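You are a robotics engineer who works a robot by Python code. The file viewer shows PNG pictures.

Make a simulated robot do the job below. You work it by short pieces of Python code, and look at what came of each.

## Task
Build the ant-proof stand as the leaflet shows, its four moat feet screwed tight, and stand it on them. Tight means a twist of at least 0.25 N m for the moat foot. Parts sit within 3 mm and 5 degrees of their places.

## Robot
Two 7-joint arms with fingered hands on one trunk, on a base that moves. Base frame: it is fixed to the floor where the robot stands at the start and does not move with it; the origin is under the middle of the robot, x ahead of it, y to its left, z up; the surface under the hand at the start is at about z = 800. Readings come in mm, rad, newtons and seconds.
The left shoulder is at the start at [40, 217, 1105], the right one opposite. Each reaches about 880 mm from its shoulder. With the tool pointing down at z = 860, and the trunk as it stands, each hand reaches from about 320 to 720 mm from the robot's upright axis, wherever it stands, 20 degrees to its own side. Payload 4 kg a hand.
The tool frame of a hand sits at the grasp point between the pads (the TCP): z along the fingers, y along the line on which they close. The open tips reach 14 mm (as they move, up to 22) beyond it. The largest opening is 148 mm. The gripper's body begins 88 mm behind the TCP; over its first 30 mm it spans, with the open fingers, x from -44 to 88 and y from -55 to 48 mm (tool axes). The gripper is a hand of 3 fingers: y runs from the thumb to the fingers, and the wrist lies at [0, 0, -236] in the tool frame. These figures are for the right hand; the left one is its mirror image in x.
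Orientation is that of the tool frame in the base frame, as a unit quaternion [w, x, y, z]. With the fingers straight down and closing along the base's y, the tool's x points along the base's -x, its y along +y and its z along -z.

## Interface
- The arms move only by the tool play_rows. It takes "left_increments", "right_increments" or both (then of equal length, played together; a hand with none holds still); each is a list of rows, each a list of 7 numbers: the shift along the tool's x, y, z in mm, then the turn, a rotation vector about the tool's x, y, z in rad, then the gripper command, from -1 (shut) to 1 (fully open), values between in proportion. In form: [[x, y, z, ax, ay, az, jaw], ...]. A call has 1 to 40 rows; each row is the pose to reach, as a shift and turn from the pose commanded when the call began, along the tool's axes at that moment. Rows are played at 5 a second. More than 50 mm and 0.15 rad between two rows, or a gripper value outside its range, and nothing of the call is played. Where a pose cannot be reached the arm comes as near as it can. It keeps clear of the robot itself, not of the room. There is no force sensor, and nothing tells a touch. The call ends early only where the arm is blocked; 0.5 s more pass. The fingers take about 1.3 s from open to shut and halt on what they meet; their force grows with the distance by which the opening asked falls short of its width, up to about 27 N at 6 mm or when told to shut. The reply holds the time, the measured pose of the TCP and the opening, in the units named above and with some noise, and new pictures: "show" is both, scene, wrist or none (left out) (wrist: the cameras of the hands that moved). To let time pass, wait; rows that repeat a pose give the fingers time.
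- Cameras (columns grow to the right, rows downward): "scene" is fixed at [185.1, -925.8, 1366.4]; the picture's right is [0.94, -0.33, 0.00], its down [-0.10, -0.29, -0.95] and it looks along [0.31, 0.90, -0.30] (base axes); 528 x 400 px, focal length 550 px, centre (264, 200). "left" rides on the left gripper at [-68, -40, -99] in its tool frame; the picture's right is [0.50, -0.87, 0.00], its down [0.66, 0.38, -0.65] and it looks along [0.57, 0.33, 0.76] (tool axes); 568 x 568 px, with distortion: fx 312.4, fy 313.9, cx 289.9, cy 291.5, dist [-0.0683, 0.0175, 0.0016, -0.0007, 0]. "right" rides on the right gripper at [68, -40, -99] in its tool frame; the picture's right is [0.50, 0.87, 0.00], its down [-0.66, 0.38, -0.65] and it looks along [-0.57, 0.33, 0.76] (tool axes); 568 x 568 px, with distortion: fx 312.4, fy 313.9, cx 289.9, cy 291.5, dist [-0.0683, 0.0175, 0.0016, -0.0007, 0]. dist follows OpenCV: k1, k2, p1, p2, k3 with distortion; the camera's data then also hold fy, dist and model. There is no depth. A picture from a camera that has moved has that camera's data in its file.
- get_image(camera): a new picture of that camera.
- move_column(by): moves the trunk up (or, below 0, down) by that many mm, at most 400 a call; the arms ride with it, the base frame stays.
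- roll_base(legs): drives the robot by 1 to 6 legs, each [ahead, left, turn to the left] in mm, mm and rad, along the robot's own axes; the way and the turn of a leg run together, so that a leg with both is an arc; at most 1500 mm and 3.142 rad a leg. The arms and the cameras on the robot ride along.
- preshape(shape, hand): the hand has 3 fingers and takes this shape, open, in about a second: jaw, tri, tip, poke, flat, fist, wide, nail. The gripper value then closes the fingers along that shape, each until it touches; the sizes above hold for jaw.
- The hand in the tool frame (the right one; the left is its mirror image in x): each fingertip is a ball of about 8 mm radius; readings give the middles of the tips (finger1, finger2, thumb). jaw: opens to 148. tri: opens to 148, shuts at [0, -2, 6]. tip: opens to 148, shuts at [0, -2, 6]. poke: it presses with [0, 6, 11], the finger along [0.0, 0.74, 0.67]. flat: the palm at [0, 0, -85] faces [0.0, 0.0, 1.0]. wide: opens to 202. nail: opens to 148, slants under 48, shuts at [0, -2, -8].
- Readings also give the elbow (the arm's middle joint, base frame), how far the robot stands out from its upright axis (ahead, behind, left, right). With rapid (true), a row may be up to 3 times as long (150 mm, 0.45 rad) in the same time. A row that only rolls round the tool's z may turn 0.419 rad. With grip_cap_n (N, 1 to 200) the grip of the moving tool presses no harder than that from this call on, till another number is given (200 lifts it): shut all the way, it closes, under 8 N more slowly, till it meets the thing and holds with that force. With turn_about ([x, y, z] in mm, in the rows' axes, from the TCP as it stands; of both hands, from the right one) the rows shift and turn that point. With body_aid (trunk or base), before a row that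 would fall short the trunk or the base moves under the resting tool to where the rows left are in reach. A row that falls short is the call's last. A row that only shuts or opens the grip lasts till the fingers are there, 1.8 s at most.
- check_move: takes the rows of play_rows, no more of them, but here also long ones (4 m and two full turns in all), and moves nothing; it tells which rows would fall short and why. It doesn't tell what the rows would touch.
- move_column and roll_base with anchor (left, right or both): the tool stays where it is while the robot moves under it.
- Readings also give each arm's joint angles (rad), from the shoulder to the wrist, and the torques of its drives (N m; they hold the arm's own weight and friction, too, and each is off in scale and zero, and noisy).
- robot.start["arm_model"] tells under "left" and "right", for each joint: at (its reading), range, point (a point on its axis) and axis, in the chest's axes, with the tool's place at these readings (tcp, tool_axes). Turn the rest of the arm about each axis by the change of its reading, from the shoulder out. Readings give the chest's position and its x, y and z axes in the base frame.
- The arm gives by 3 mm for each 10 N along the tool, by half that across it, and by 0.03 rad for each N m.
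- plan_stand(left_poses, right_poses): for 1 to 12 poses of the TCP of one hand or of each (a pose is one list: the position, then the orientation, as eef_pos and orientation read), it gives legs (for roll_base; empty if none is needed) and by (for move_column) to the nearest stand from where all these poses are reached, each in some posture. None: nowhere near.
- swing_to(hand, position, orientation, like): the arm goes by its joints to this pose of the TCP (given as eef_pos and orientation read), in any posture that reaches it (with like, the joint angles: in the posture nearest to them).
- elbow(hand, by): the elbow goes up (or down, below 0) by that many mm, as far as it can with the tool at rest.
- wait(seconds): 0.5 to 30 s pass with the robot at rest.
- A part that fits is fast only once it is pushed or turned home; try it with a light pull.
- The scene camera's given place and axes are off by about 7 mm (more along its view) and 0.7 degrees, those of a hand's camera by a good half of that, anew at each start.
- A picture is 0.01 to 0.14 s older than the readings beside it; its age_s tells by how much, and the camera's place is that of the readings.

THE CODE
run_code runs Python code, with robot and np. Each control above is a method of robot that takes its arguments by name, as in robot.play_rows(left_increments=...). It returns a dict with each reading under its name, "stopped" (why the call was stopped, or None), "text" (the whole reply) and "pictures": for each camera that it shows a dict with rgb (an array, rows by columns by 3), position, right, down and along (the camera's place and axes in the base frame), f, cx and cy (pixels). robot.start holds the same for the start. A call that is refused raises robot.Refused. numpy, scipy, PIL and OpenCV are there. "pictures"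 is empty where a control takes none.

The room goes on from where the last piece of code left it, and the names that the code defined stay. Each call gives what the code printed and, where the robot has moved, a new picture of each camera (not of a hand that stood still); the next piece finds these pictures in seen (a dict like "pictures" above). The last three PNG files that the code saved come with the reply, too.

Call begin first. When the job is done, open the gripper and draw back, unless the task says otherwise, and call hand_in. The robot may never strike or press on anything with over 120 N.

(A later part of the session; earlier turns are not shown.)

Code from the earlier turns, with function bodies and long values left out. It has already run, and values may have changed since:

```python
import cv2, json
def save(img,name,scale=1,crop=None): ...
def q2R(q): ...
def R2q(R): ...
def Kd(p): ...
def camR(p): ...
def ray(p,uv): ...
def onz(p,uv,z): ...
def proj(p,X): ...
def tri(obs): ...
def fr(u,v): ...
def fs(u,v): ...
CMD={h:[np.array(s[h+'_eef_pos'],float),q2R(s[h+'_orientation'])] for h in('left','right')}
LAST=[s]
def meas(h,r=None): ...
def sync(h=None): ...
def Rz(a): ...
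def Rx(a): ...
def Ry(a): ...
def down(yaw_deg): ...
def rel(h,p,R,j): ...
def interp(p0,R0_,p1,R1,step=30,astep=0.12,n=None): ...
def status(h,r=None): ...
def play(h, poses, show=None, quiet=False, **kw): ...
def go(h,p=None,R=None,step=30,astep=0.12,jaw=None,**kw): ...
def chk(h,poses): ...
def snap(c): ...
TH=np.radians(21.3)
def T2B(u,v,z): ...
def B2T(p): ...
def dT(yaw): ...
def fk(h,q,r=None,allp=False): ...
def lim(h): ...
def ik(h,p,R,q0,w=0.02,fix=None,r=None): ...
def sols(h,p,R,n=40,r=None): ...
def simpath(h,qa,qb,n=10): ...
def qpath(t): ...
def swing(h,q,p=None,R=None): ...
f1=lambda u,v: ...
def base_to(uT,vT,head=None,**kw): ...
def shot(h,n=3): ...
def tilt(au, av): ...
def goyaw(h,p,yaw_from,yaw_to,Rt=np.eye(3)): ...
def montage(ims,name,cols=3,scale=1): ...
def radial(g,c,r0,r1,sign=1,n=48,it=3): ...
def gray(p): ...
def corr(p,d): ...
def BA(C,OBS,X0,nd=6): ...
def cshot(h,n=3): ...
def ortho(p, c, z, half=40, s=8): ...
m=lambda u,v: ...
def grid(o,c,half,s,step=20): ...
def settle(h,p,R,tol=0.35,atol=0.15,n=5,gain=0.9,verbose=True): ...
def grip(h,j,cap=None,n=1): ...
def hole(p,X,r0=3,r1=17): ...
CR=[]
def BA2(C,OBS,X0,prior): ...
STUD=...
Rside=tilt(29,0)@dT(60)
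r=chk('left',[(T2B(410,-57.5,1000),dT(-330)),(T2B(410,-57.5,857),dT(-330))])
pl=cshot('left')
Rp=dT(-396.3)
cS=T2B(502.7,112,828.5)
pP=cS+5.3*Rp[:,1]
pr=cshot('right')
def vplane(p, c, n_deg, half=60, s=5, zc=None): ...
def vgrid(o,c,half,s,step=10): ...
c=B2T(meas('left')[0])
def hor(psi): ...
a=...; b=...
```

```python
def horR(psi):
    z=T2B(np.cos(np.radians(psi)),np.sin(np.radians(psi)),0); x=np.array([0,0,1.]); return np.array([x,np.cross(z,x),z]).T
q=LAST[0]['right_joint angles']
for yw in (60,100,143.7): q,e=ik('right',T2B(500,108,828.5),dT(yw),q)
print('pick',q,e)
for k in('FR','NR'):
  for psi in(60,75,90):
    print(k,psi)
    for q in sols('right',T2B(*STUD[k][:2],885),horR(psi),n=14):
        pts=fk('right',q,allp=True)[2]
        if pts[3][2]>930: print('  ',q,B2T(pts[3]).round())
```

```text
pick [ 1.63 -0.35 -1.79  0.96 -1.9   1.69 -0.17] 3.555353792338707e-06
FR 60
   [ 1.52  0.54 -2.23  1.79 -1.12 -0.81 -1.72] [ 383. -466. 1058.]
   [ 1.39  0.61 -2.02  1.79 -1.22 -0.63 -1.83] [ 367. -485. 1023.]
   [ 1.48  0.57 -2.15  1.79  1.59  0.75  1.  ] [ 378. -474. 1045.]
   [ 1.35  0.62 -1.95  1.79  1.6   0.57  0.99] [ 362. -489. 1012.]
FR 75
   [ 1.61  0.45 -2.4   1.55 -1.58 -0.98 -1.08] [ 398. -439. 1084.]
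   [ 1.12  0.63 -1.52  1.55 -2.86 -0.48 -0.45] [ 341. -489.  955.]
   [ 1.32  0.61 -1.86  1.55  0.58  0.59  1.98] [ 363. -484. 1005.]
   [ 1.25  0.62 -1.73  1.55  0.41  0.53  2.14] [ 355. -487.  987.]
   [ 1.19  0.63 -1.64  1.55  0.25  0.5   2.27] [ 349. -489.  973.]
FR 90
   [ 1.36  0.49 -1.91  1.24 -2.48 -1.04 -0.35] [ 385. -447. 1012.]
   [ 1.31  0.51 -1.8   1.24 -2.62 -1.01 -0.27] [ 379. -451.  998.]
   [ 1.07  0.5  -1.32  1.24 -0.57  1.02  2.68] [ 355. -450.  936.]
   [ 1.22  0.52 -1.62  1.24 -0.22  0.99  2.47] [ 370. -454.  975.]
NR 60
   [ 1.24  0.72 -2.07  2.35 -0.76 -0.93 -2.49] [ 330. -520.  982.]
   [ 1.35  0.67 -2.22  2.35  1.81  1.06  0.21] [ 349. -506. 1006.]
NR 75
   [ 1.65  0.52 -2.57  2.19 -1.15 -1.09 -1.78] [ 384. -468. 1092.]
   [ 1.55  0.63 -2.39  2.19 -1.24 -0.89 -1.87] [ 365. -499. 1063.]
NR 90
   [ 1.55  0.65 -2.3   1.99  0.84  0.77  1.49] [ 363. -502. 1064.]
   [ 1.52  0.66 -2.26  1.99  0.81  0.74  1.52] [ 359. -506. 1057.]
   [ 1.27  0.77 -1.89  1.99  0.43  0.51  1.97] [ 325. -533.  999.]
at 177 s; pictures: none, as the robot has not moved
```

```python
go('left',T2B(506,115,1000)); go('left',T2B(540,280,1000),dT(-300))
go('right',T2B(495,-190,1000),dT(60))
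grip('right',-0.15)
go('right',T2B(540,-100,1000),dT(143.7))
# model check of the path
way=[(T2B(560,-120,1000),dT(220)),(T2B(570,-120,1000),dT(280)),(T2B(580,-57,980),horR(100)),(T2B(580,-57,980),horR(90)),(T2B(580,-57,885),horR(90))]
chk('right',way)
q=LAST[0]['right_joint angles']; a0,b0=CMD['right']
for a1,b1 in way:
    for a,b in interp(a0,b0,a1,b1,n=6): q,e=ik('right',a,b,q)
    a0,b0=a1,b1; pts=fk('right',q,allp=True)[2]; print(q,round(e,1),B2T(pts[3]).round(),B2T(pts[5]).round())
```

```text
left t 178.1 pos [428.4 288.8 999.5] err [-1.26 -2.15 -0.5 ] rerr(deg) [-0.21  0.14  0.07] w 61.9 q [ 2.19  0.63 -2.03  1.74 -1.62  1.72 -1.76] stop None
left t 182.4 pos [ 401.2  456.  1000.2] err [-0.2  -1.03  0.2 ] rerr(deg) [-0.17 -0.15 -0.22] w 61.9 q [ 2.23  0.84 -2.17  1.49 -1.73  1.85 -0.6 ] stop None
right t 184.0 pos [529.5   2.4 999.6] err [-0.7  -0.39 -0.4 ] rerr(deg) [0.25 0.06 0.1 ] w 147.9 q [ 1.92  0.5  -1.6   1.73 -1.93  2.03  1.09] stop None
right grip 61.7 [[34.3, 18.4, 5.7], [-33.6, 19.3, 7.1], [0.0, -39.5, 6.2]]
right t 189.9 pos [ 539.4  103.2 1000. ] err [-0.04  0.21  0.  ] rerr(deg) [-0.21  0.14 -0.17] w 61.8 q [ 1.97  0.21 -1.73  1.39 -1.8   1.91 -0.41] stop None
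right hand would fall short: row 3, 4, 5 (row 3: joint 7 at its end (1 is at the shoulder); short by 10.0 mm and 0.262 rad; another posture of the arm reaches the last pose; with body_aid the robot looks for a place from which the rows are in reach)
right fingertips at the last pose, as now bent (base frame): [[577.0, 169.0, 918.0], [577.0, 170.0, 850.0], [522.0, 148.0, 884.0]]
[ 1.99  0.21 -1.82  1.3  -1.73  1.87 -1.84] 0.0 [ 393. -344. 1232.] [ 560. -120. 1236.]
[ 2.    0.19 -1.86  1.24 -1.69  1.85 -2.92] 0.0 [ 393. -336. 1235.] [ 570. -120. 1236.]
[ 0.9   0.29 -0.51  1.36 -1.57  1.5  -3.  ] 26.0 [ 351. -386.  890.] [ 591. -289.  995.]
[ 0.84  0.3  -0.48  1.41 -1.57  1.38 -3.  ] 1.9 [ 338. -389.  874.] [ 578. -292.  981.]
[ 0.71  0.33 -0.55  1.44 -1.57  1.24 -3.  ] 27.5 [ 305. -400.  841.] [ 552. -288.  908.]
at 190 s; pictures: scene, right, left
```

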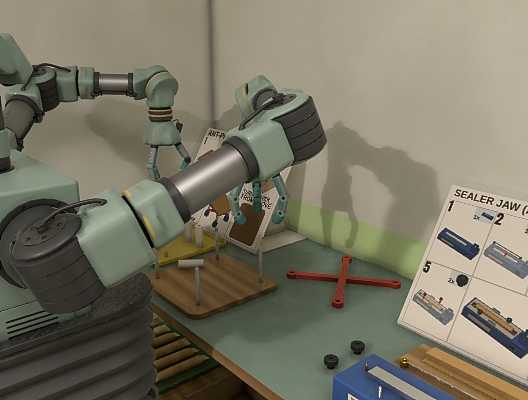

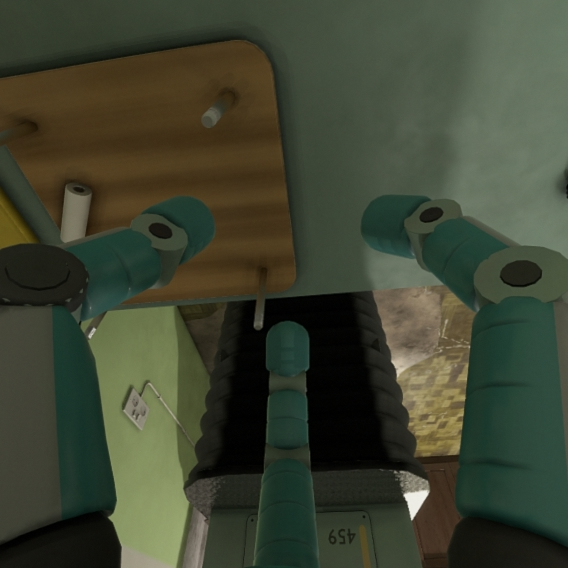

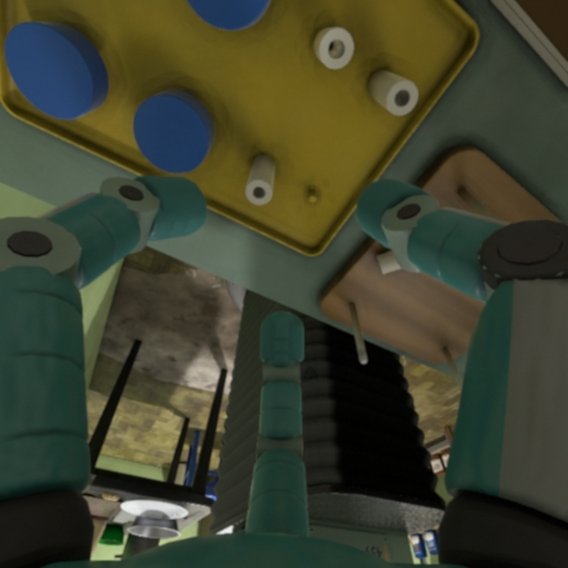

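```python
qa=LAST[0]['right_joint angles']
for yw in (100,50,0,-40): qa,e=ik('right',T2B(540,-160,980),dT(yw),qa)
qb,e=ik('right',T2B(580,-57,975),horR(85),[1.45,0.55,-1.9,1.3,0.3,0.9,2.1],fix={2:-2.0}); print(qa,qb,e)
simpath('right',qa,qb)
q=qb
for z in (950,920,885):
    q,e=ik('right',T2B(580,-57,z),horR(85),q); print(q,B2T(fk('right',q,allp=True)[2][3]))
R2=seen['right']
for uv in[(160,100),(150,165),(163,85)]: pass
```

```text
[ 1.73  0.36 -1.42  1.5  -2.24  2.24  2.63] [ 1.59  0.58 -2.    1.5   0.39  0.81  2.25] 1.3440041724742616e-06
0.0 tcp [ 540. -160.  980.] elb [ 405. -396. 1152.] wr [ 540. -160. 1216.] z [ 0.  0. -1.]
0.1 tcp [ 511. -145.  961.] elb [ 404. -404. 1145.] wr [ 548. -169. 1192.] z [-0.16  0.1  -0.98]
0.2 tcp [ 482. -127.  950.] elb [ 402. -412. 1138.] wr [ 554. -179. 1168.] z [-0.31  0.22 -0.93]
0.3 tcp [ 457. -107.  949.] elb [ 401. -419. 1131.] wr [ 560. -190. 1144.] z [-0.44  0.35 -0.83]
0.4 tcp [440. -87. 956.] elb [ 398. -427. 1124.] wr [ 564. -202. 1120.] z [-0.53  0.49 -0.7 ]
0.5 tcp [434. -67. 969.] elb [ 396. -435. 1118.] wr [ 567. -215. 1095.] z [-0.57  0.63 -0.54]
0.6 tcp [441. -51. 984.] elb [ 393. -442. 1111.] wr [ 568. -229. 1071.] z [-0.54  0.76 -0.37]
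0.7 tcp [462. -39. 996.] elb [ 390. -450. 1104.] wr [ 568. -243. 1046.] z [-0.45  0.87 -0.21]
0.8 tcp [ 495.  -35. 1001.] elb [ 386. -458. 1098.] wr [ 567. -259. 1022.] z [-0.31  0.95 -0.09]
0.9 tcp [536. -41. 995.] elb [ 383. -466. 1092.] wr [ 564. -275.  998.] z [-0.12  0.99 -0.02]
1.0 tcp [580. -57. 975.] elb [ 378. -473. 1085.] wr [ 559. -292.  975.] z [ 0.09  1.   -0.  ]
[ 1.54  0.57 -2.    1.47  0.37  0.83  2.21] [ 379.58 -469.74 1068.42]
[ 1.48  0.55 -1.99  1.42  0.35  0.87  2.17] [ 380.57 -464.   1048.03]
[ 1.41  0.52 -1.99  1.35  0.33  0.92  2.12] [ 380.9  -455.42 1024.26]
at 190 s; pictures: none, as the robot has not moved
```

```python
Rp=dT(143.7); pP=cS+5.3*Rp[:,1]
go('right',pP+[0,0,170],Rp)
go('right',pP+[0,0,95],Rp,step=20)
p=cshot('right')
save(grid(ortho(p,(495,110),822.5,70,5),(495,110),70,5,10),'a.png')
```

```text
right t 192.2 pos [427.1 280.1 997.6] err [ 0.79 -1.74 -0.9 ] rerr(deg) [ 0.   -0.   -0.29] w 61.8 q [ 1.96 -0.34 -1.71  0.88 -1.75  1.95 -0.37] stop None
right t 193.5 pos [427.2 280.6 923.6] err [ 0.89 -1.24  0.1 ] rerr(deg) [ 0.   -0.   -0.29] w 61.8 q [ 1.83 -0.32 -1.74  0.99 -1.8   1.81 -0.23] stop None
at 194 s; pictures: scene, right, a.png
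```

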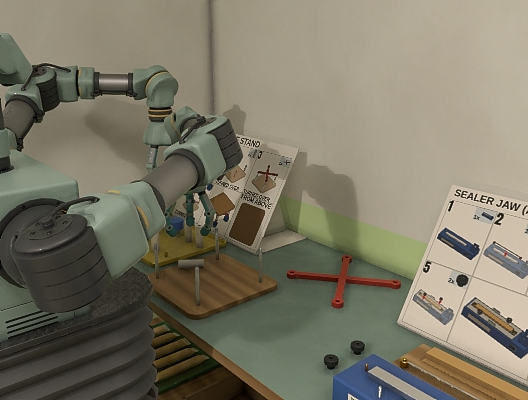

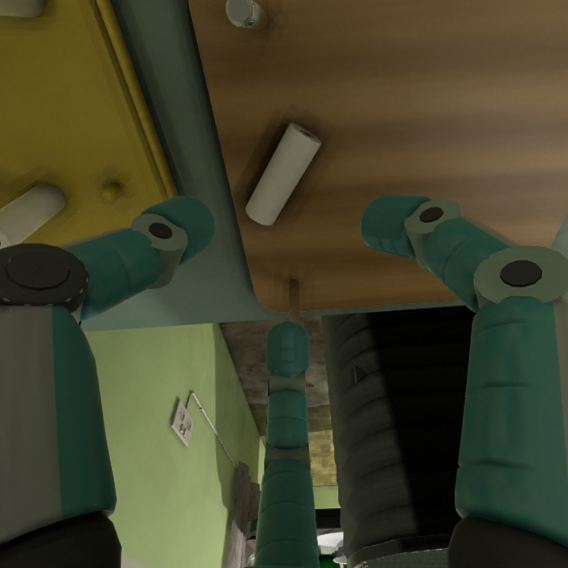

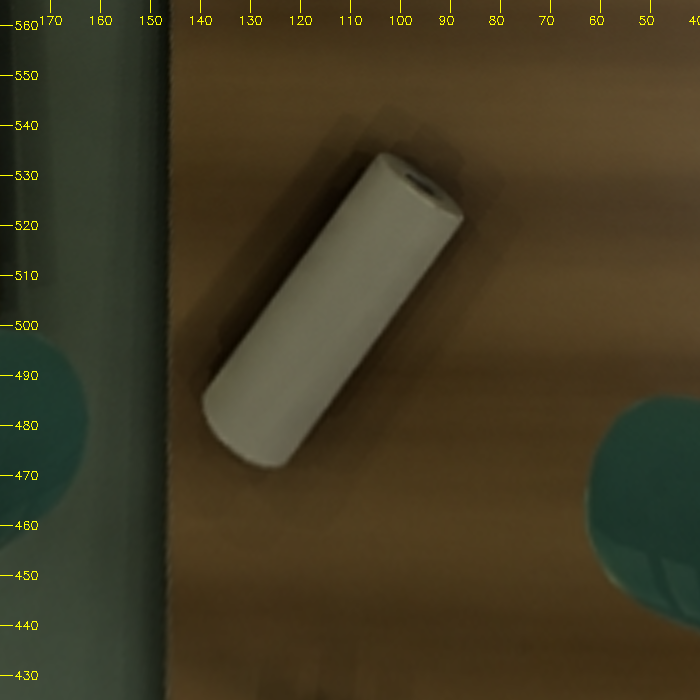

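```python
cS=T2B(503.4,113.2,828.3); pP=cS+5.3*Rp[:,1]
go('right',pP,Rp,step=15)
p0=cshot('right')
grip('right',-0.4); 
p1=cshot('right')
grip('right',-1,cap=20)
p2=cshot('right')
go('right',pP+[0,0,20],Rp,step=7)
r=robot.wait(seconds=2); print(r['right_gripper_width'],r['right_fingertips'])
p3=cshot('right')
montage([p['rgb'][130:400,150:420] for p in (p0,p1,p2,p3)],'a.png',cols=2,scale=2.5)
```

```text
right t 195.6 pos [427.  282.2 829.2] err [ 0.48 -1.01  0.9 ] rerr(deg) [-0.01 -0.11 -0.17] w 62.3 q [ 1.65 -0.33 -1.79  1.   -1.89  1.68 -0.14] stop None
right grip 45.2 [[24.4, 13.6, 5.2], [-25.8, 14.2, 5.3], [-0.2, -29.4, 5.7]]
right grip 26.0 [[19.2, 10.7, 6.0], [-19.3, 11.2, 5.8], [0.1, -22.0, 5.7]]
right t 199.1 pos [427.1 283.3 845.3] err [ 0.58  0.09 -3.  ] rerr(deg) [ 0.01  0.11 -0.17] w 22.6 q [ 1.68 -0.32 -1.78  1.01 -1.88  1.71 -0.15] stop None
22.6 [[6.6, 7.9, 0.9], [-6.3, 7.8, 2.0], [-0.4, -19.0, 4.6]]
at 201 s; pictures: scene, right, a.png
```

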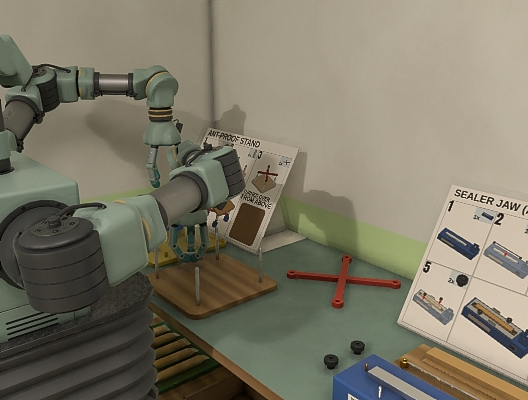

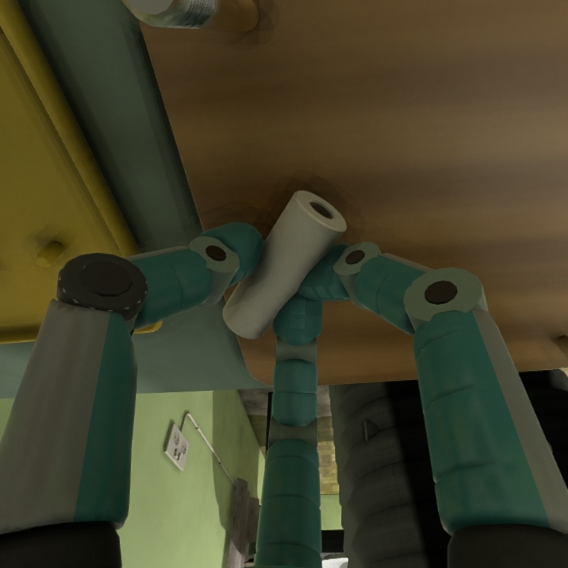

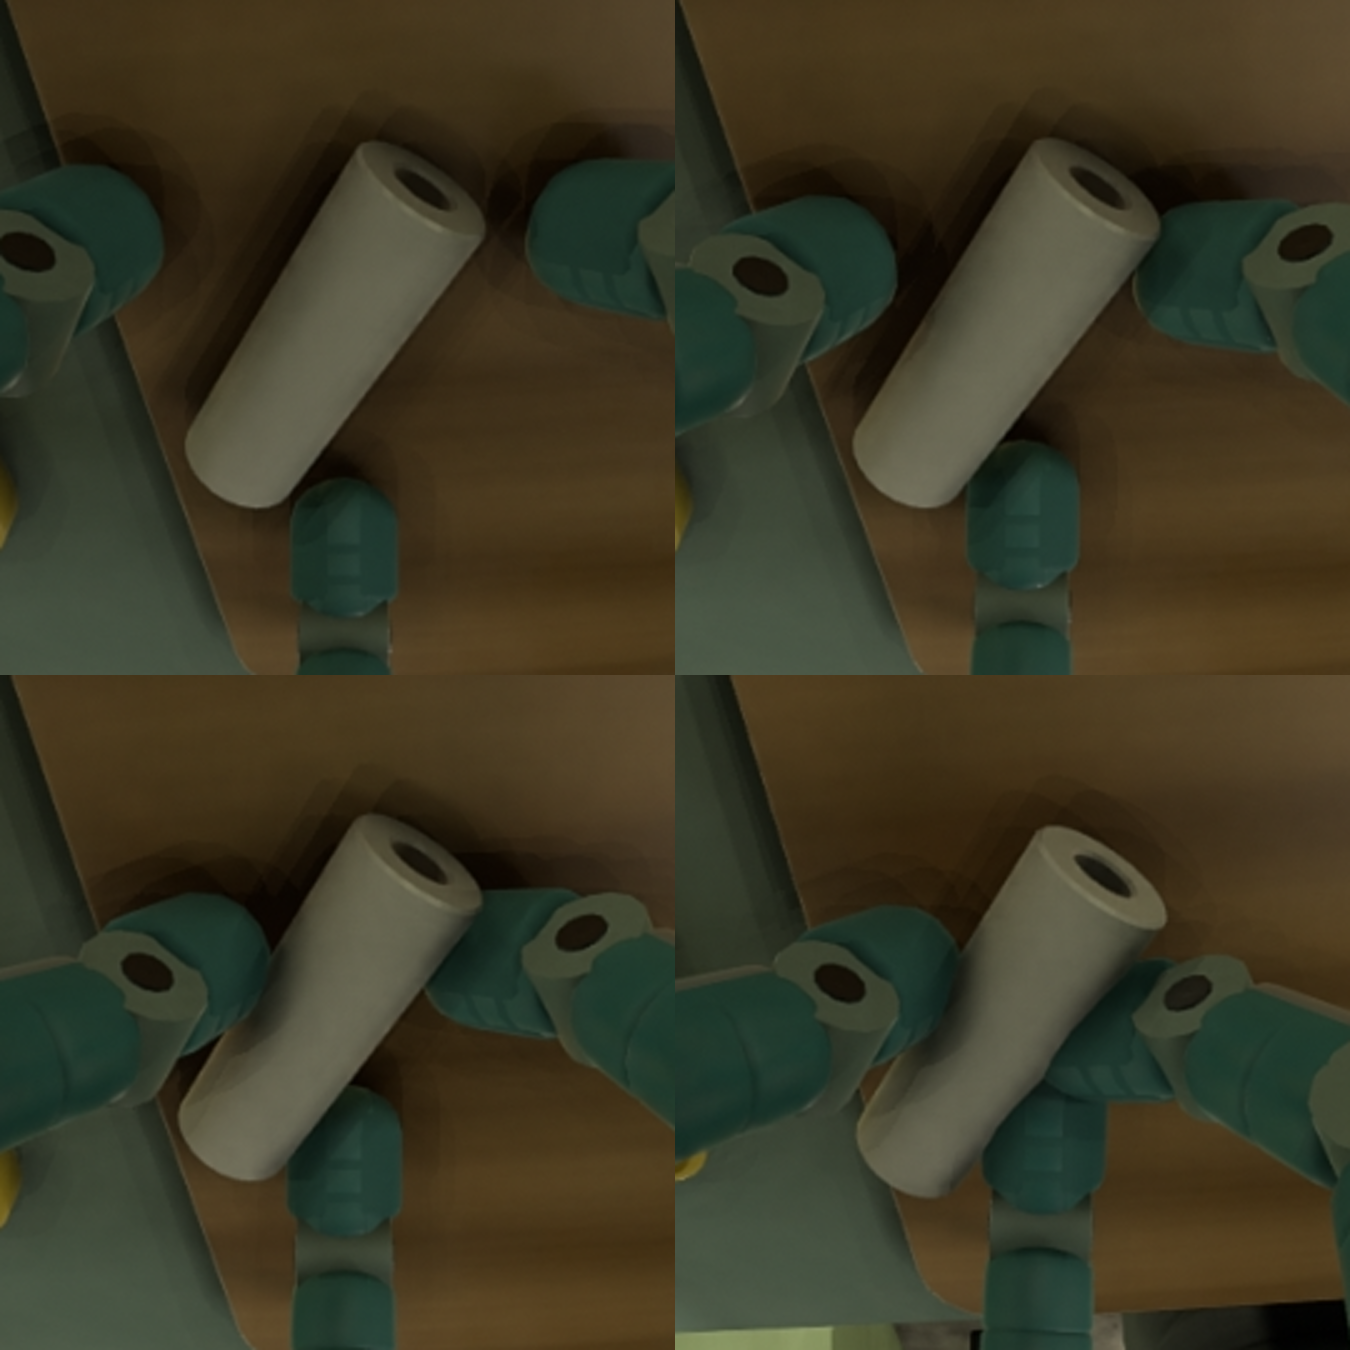

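```python
def ft(h): print('   w',LAST[0][h+'_gripper_width'],LAST[0][h+'_fingertips'])
ims=[]
go('right',T2B(496,30,848),step=12); ft('right'); ims.append(snap('right')['rgb'])
if LAST[0]['right_gripper_width']>15:
    go('right',T2B(496,-150,845),step=15); ft('right'); ims.append(snap('right')['rgb'])
if LAST[0]['right_gripper_width']>15:
    go('right',T2B(530,-180,840),dT(60),step=15,astep=0.08); ft('right'); ims.append(snap('right')['rgb'])
    go('right',T2B(530,-180,840),dT(-40),step=15,astep=0.08); ft('right'); ims.append(snap('right')['rgb'])
montage([p[130:400,150:420] for p in ims],'a.png',cols=2,scale=2)
```

```text
right t 202.9 pos [450.4 208.  847.7] err [-0.82 -0.12 -0.3 ] rerr(deg) [ 0.13  0.1  -0.17] w 22.6 q [ 1.7  -0.08 -1.77  1.36 -1.9   1.66 -0.02] stop None
   w 22.6 [[6.6, 7.9, 0.9], [-6.3, 7.8, 2.0], [-0.4, -19.0, 4.6]]
right t 206.1 pos [516.7  40.4 844.5] err [ 0.09 -0.02 -0.5 ] rerr(deg) [ 0.13  0.1  -0.06] w 22.6 q [ 1.71  0.4  -1.81  1.78 -1.97  1.62 -0.07] stop None
   w 22.6 [[6.6, 7.9, 0.9], [-6.3, 7.8, 2.0], [-0.4, -19.0, 4.6]]
right t 210.3 pos [560.6  24.5 839.5] err [ 1.42 -0.32 -0.5 ] rerr(deg) [-0.15  0.17  0.26] w 22.6 q [ 1.61  0.45 -1.68  1.66 -2.1   1.77  1.17] stop None
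   w 22.6 [[6.6, 7.9, 0.9], [-6.3, 7.8, 2.0], [-0.4, -19.0, 4.6]]
right t 215.3 pos [561.1  24.2 839. ] err [ 1.92 -0.62 -1.  ] rerr(deg) [-0.09  0.13  0.06] w 22.6 q [ 1.45  0.45 -1.44  1.66 -2.35  2.03  2.79] stop None
   w 22.6 [[6.6, 7.9, 0.9], [-6.3, 7.8, 2.0], [-0.4, -19.0, 4.6]]
at 215 s; pictures: scene, right, a.png
```

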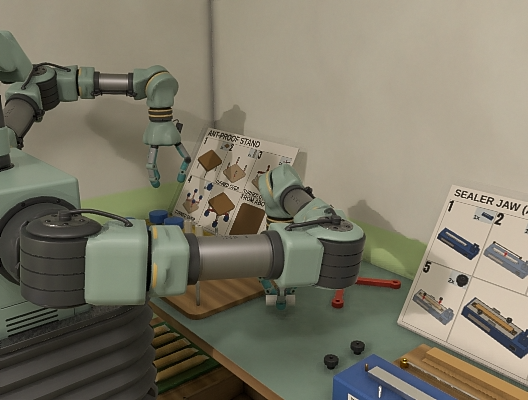

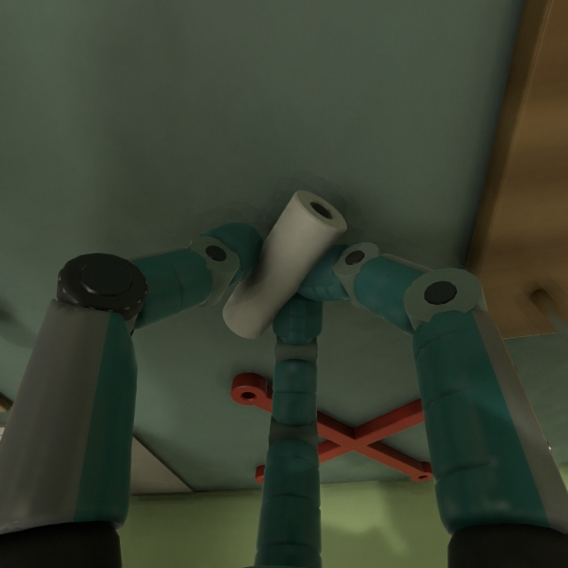

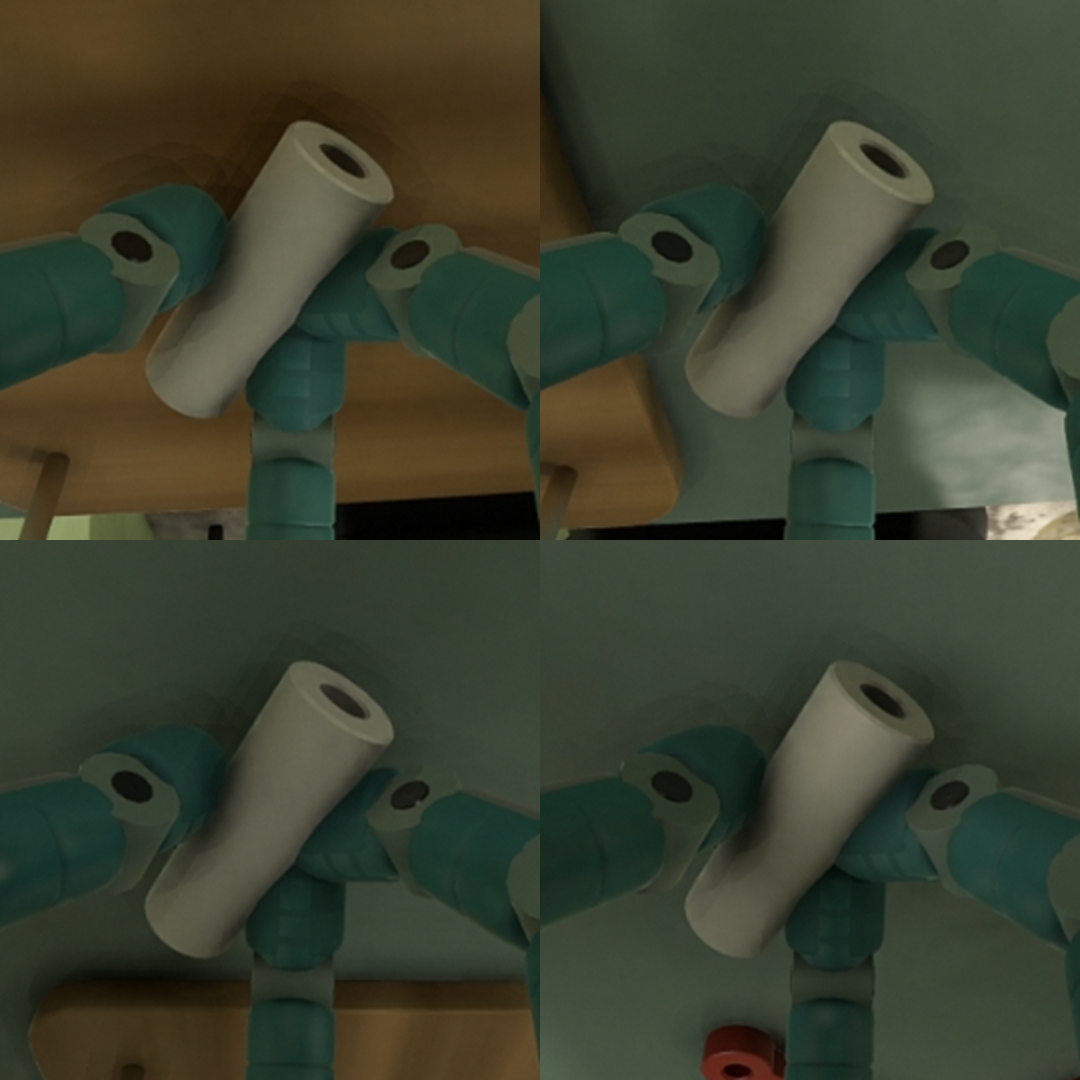

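```python
go('right',T2B(540,-170,950),dT(-40),step=15); ft('right')
def orth(R): u,_,vt=np.linalg.svd(R); return u@vt
path=[]
for t in np.linspace(0,1,29)[1:]:
    Rr=orth(fk('right',qa+(qb-qa)*t)[1]); path.append((T2B(540,-170,950)*(1-t)+T2B(580,-80,965)*t,Rr))
c=chk('right',path)
if 'every row' in c['text']:
    play('right',path[:14]); ft('right'); print(B2T(LAST[0]['right_elbow']))
    c=chk('right',path[14:])
    if 'every row' in c['text']:
        play('right',path[14:]); ft('right'); print(B2T(LAST[0]['right_elbow']))
```

```text
right t 217.4 pos [564.8  38.2 950.2] err [-0.07  0.43  0.2 ] rerr(deg) [-0.09  0.13 -0.19] w 22.6 q [ 1.67  0.4  -1.43  1.57 -2.24  2.19  2.68] stop None
   w 22.6 [[4.5, 8.3, 1.0], [-6.3, 7.8, 2.0], [-0.4, -19.0, 4.6]]
every row is in reach
right fingertips at the last pose, as now bent (base frame): [[577.0, 139.0, 969.0], [577.0, 139.0, 958.0], [550.0, 135.0, 964.0]]
right t 221.7 pos [566.5  86.8 955.5] err [-0.65 -0.16 -2.  ] rerr(deg) [-0.16 -0.25  0.13] w 22.6 q [ 1.51  0.23 -1.37  0.64 -1.69  2.42  1.75] stop None
   w 22.6 [[4.5, 8.3, 1.0], [-6.3, 7.8, 2.0], [-0.4, -19.0, 4.6]]
[ 419.82 -352.26 1079.4 ]
every row is in reach
right fingertips at the last pose, as now bent (base frame): [[577.0, 139.0, 969.0], [577.0, 139.0, 958.0], [550.0, 135.0, 964.0]]
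right t 226.0 pos [569.8 135.9 964.8] err [ 0.36 -0.25 -0.2 ] rerr(deg) [ 0.05 -0.05 -0.27] w 22.5 q [ 1.1   0.64 -1.19  1.51 -0.66  0.81  3.02] stop None
   w 22.5 [[4.5, 8.3, 1.0], [-6.3, 7.8, 2.0], [-0.4, -19.0, 4.6]]
[ 340.45 -492.51  960.9 ]
at 226 s; pictures: scene, right
```

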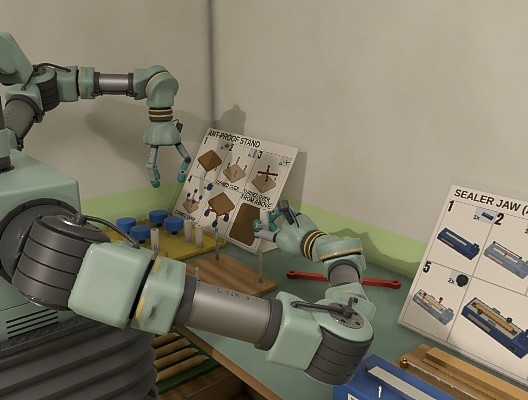

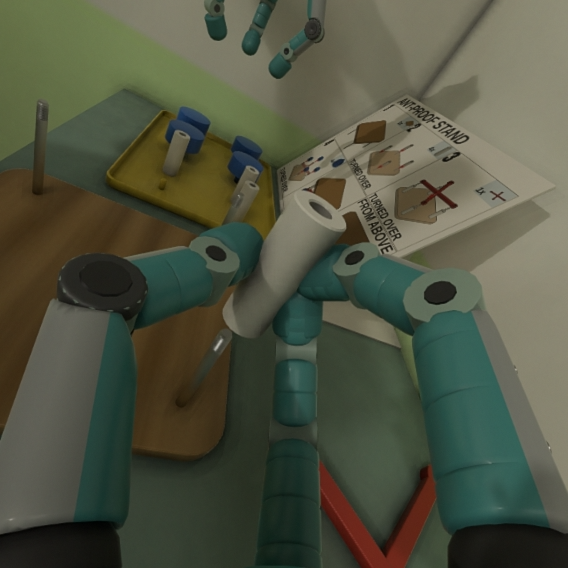

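```python
r=robot.elbow(hand='right',by=100); LAST[0]=r; status('right'); ft('right'); print(B2T(r['right_elbow']))
Rv=tilt(0,-12)@dT(-190)
c=chk('left',[(T2B(470,150,1000),dT(-240)),(T2B(440,40,945),Rv)])
if 'every row' in c['text']:
    go('left',T2B(470,150,1000),dT(-240)); grip('left',1); go('left',T2B(440,40,945),Rv)
    pl=cshot('left'); pr=cshot('right')
    montage([pl['rgb'][::-1,::-1],pr['rgb']],'a.png',cols=2,scale=1.6)
```

```text
right t 227.8 pos [569.3 136.4 965.2] err [-0.14  0.25  0.2 ] rerr(deg) [ 0.06 -0.17 -0.15] w 22.5 q [ 1.53  0.65 -1.89  1.52  0.23  0.81  2.35] stop None
   w 22.5 [[4.5, 8.3, 1.0], [-6.3, 7.8, 2.0], [-0.4, -19.0, 4.6]]
[ 363.52 -493.35 1061.  ]
every row is in reach
left fingertips at the last pose, as now bent (base frame): [[367.0, 171.0, 932.0], [432.0, 183.0, 946.0], [388.0, 236.0, 941.0]]
left t 230.2 pos [ 383.4  307.6 1000.4] err [-0.01 -2.88  0.4 ] rerr(deg) [-0.11  0.04 -0.09] w 61.9 q [ 2.19  0.77 -1.94  1.89 -1.72  1.84  0.97] stop None
left grip 147.8 [[-71.1, 40.9, 5.9], [71.4, 41.4, 6.1], [0.0, -82.8, 6.1]]
left t 234.2 pos [394.5 196.2 945.3] err [-0.91 -0.9   0.3 ] rerr(deg) [-0.15 -0.05  0.1 ] w 147.8 q [ 2.01  0.58 -1.77  2.21 -1.97  1.67  2.49] stop None
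at 234 s; pictures: scene, right, left, a.png
```

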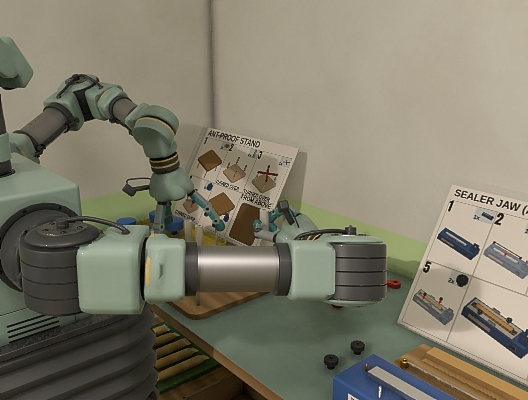

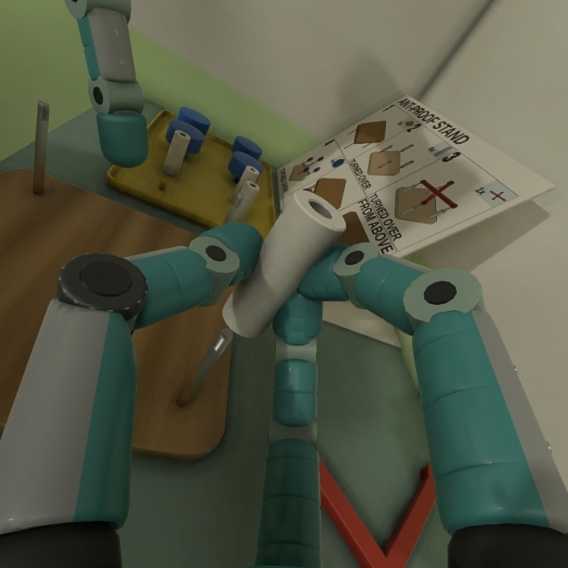

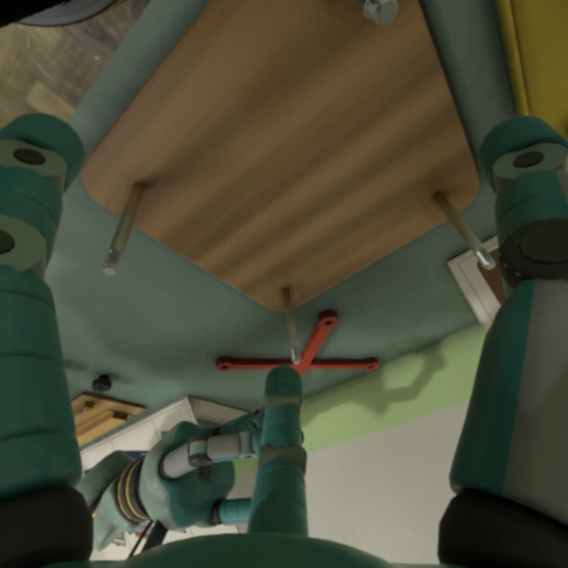

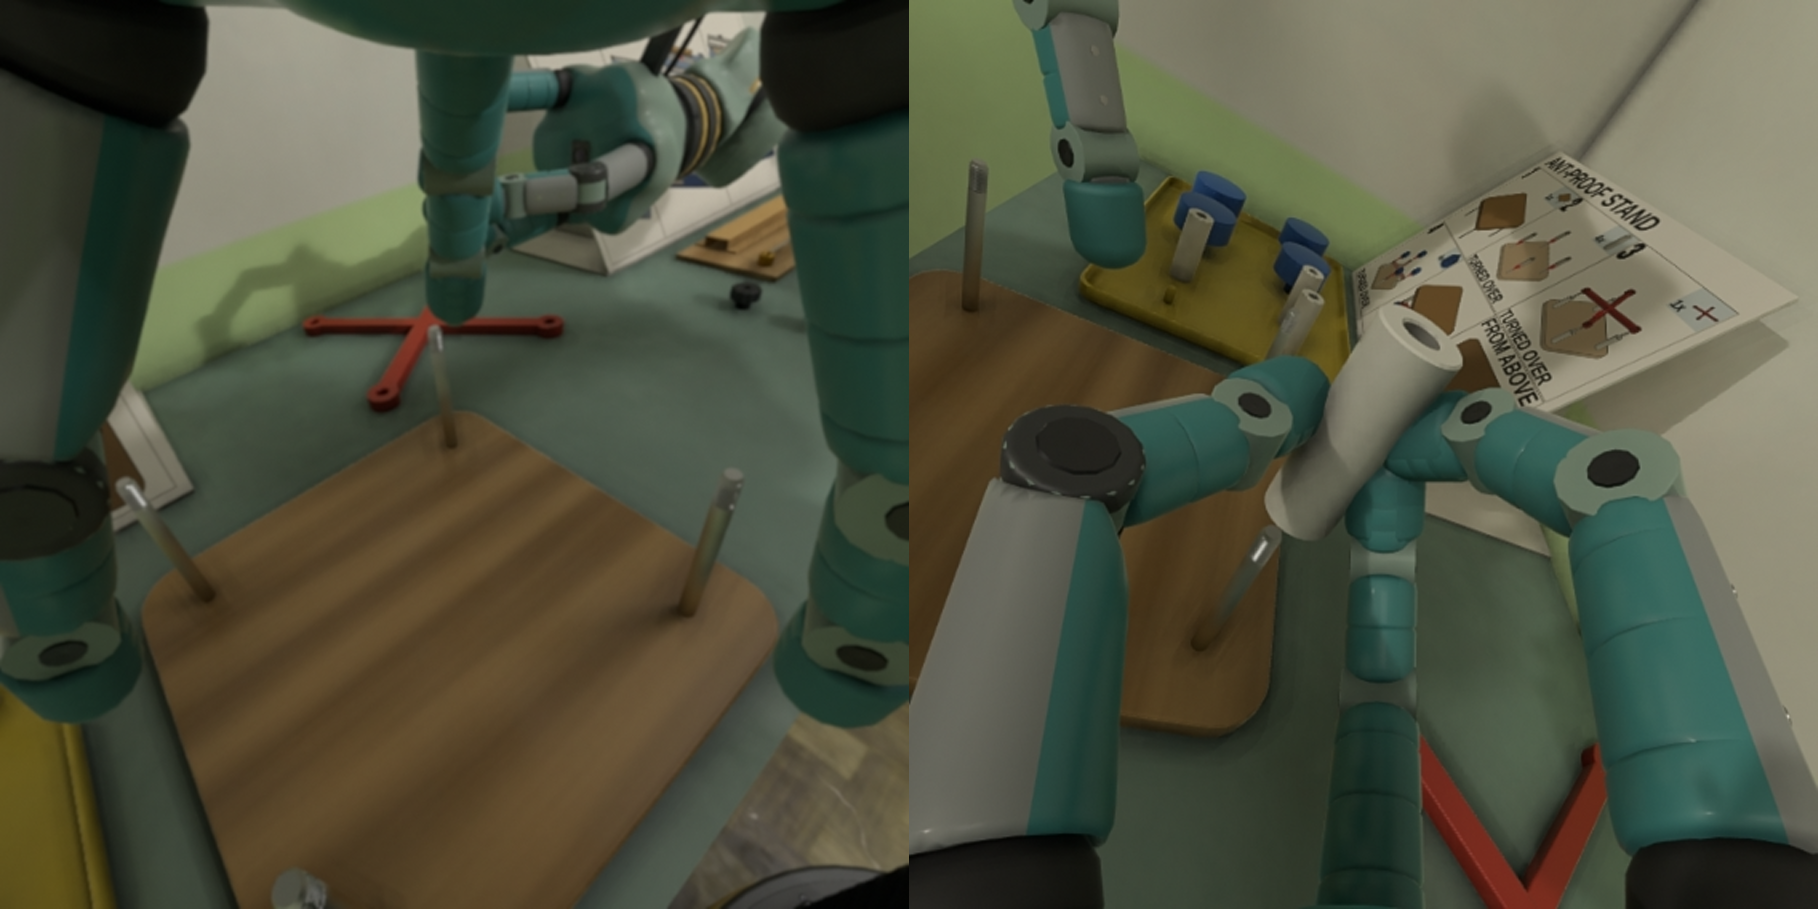

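```python
go('left',T2B(420,0,945),tilt(0,-15)@dT(-200))
RH=horR(85)
go('right',T2B(575,-60,948),RH,step=10); ft('right'); print(B2T(LAST[0]['right_elbow']))
def views(c,half=45,s=8,name='a.png',cams=('left','right'),n=2):
    out=[];P={}
    for h in cams:
        p=cshot(h,n); P[h]=p; d=np.array(c)[:2]-B2T(p['position'])[:2]; hd=np.degrees(np.arctan2(d[1],d[0]))-90
        o=vgrid(vplane(p,np.array(c),hd,half,s),c,half,s); cv2.line(o,(half*s,0),(half*s,2*half*s),(0,255,255),1)
        cv2.putText(o,'%s right=%.0f deg'%(h,hd),(60,2*half*s-10),0,0.6,(255,255,0),1); out.append(o); print(h,'picture right is heading',round(hd,1),'cam',B2T(p['position']))
    montage(out,name,cols=len(out)); return P
P=views(STUD['FR']+[0,0,35],50,7)
```

```text
left t 235.3 pos [391.1 151.5 945.5] err [-0.21 -1.07  0.5 ] rerr(deg) [ 0.   -0.1  -0.03] w 147.8 q [ 2.03  0.46 -1.76  2.27 -2.    1.65  2.51] stop None
right t 236.9 pos [558.6 151.9 948.3] err [ 1.08 -1.07  0.3 ] rerr(deg) [ 0.02 -0.11 -0.09] w 22.5 q [ 1.48  0.62 -1.87  1.53  0.26  0.76  2.33] stop None
   w 22.5 [[4.5, 8.3, 1.0], [-6.3, 7.8, 2.0], [-0.4, -19.0, 4.6]]
[ 373.51 -486.73 1047.7 ]
left picture right is heading -116.8 cam [ 352.41   57.47 1025.03]
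right picture right is heading -28.2 cam [ 529.68 -151.37 1011.23]
at 237 s; pictures: scene, right, left, a.png
```

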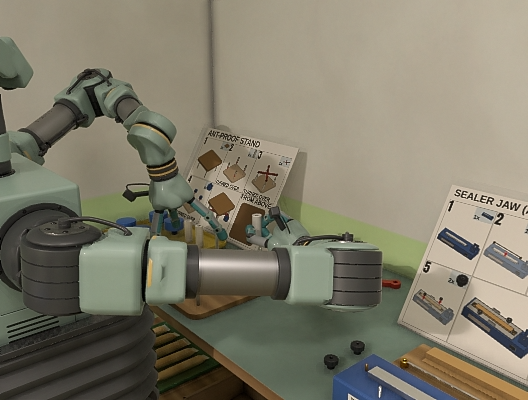

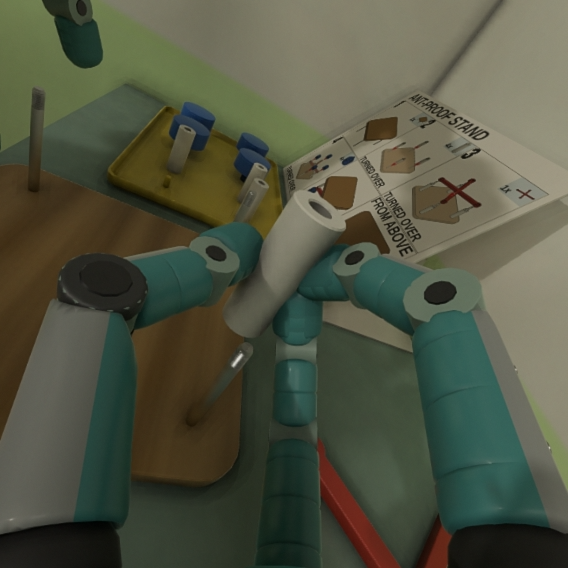

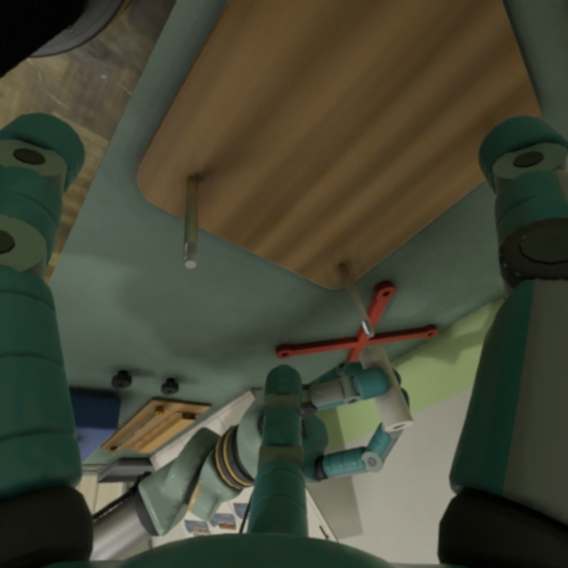

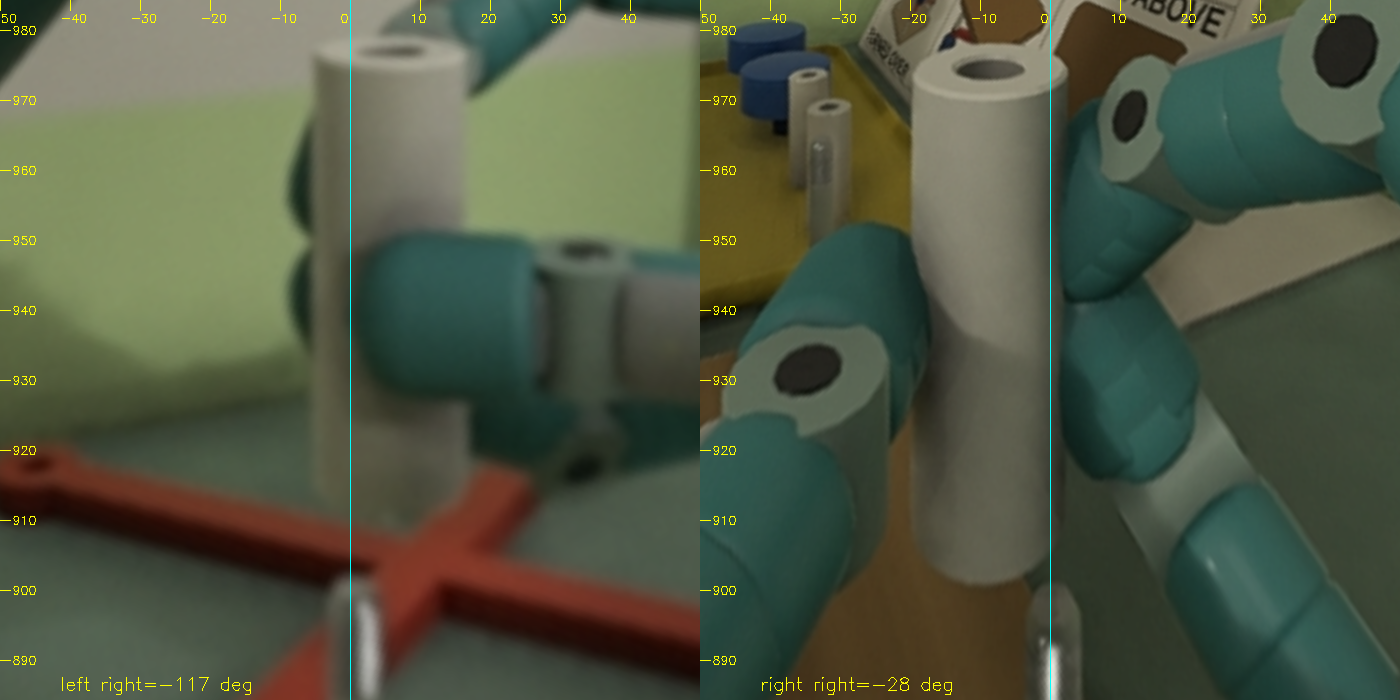

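```python
def nudge(h,du=0,dv=0,dz=0,step=8,**kw):
    return go(h,CMD[h][0]+T2B(du,dv,dz),step=step,**kw)
def solve2(h1,e1,h2,e2):
    A=np.array([[np.cos(np.radians(h)),np.sin(np.radians(h))] for h in(h1,h2)]); return np.linalg.solve(A,[e1,e2])
e=solve2(-116.8,5.1,-28.2,-8.6); print(e)
nudge('right',-e[0],-e[1],-9)
P=views(STUD['FR']+[0,0,10],30,12)
```

```text
[-10.09  -0.62]
right t 237.8 pos [565.9 156.2 939.4] err [-0.79 -1.01  0.4 ] rerr(deg) [ 0.06 -0.05 -0.14] w 22.5 q [ 1.47  0.59 -1.88  1.46  0.24  0.8   2.32] stop None
left picture right is heading -116.8 cam [ 352.41   57.47 1025.03]
right picture right is heading -24.4 cam [ 537.93 -150.3  1002.34]
at 238 s; pictures: scene, right, a.png
```

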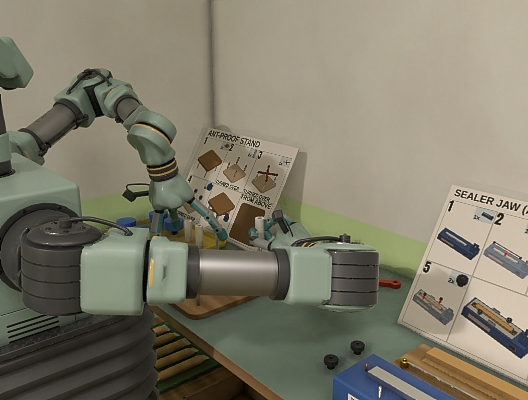

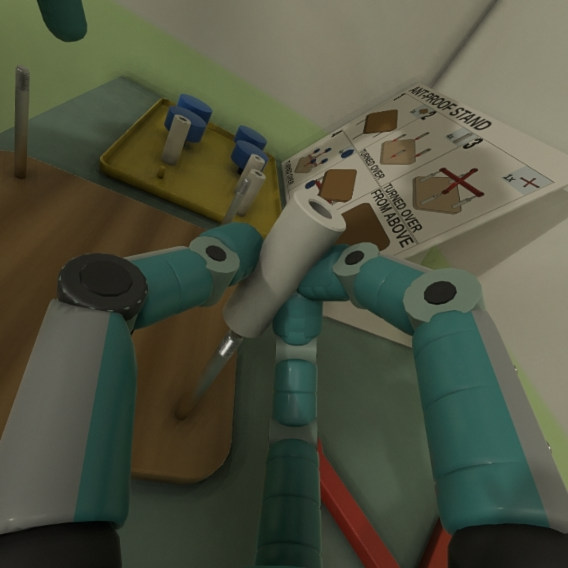

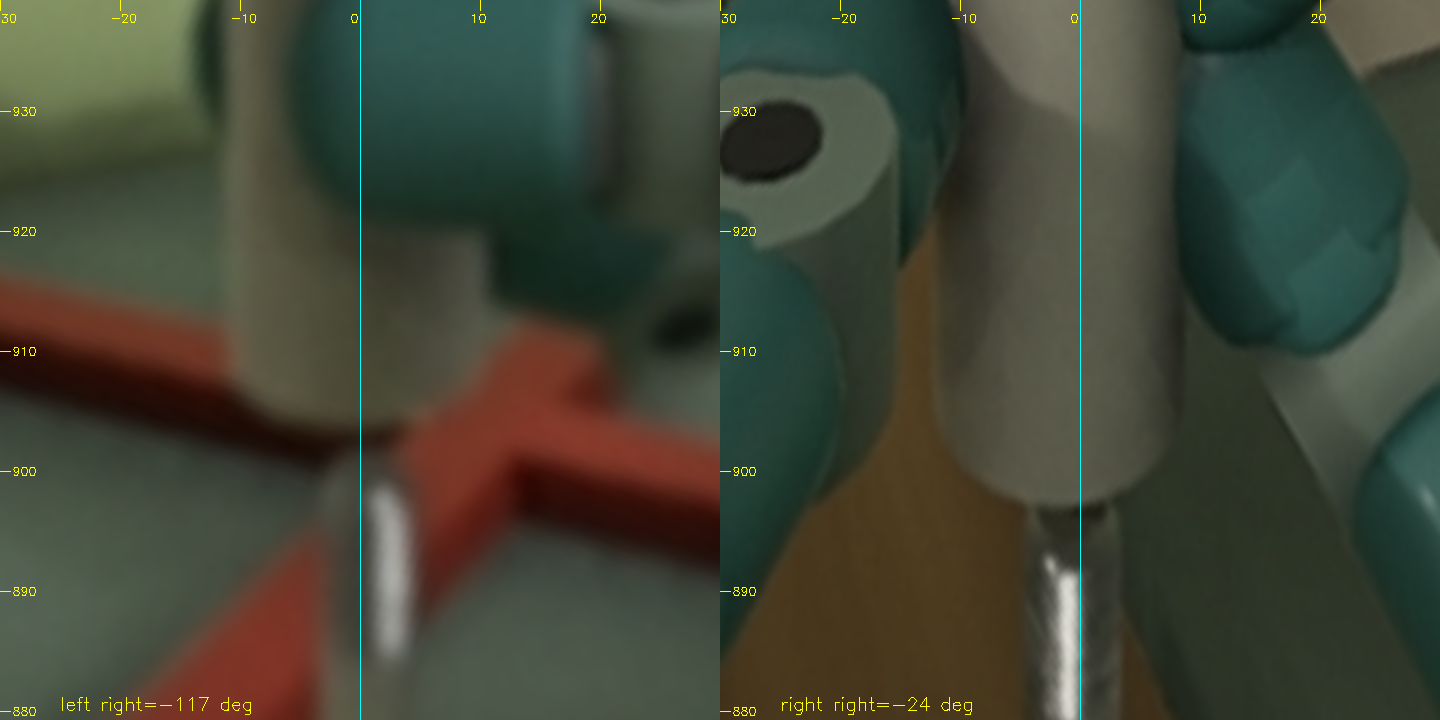

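```python
e=solve2(-116.8,-1.1,-24.4,-1.0); print(e)
nudge('right',-e[0],-e[1],-6)
P=views(STUD['FR']+[0,0,10],30,12)
```

```text
[-0.44  1.45]
right t 238.7 pos [567.1 155.9 932.2] err [-0.53 -0.11 -0.8 ] rerr(deg) [ 0.02 -0.11 -0.09] w 22.5 q [ 1.46  0.59 -1.88  1.45  0.23  0.81  2.31] stop None
left picture right is heading -116.7 cam [ 352.39   57.15 1024.73]
right picture right is heading -23.0 cam [ 540.48 -150.65  996.73]
at 239 s; pictures: scene, right, a.png
```

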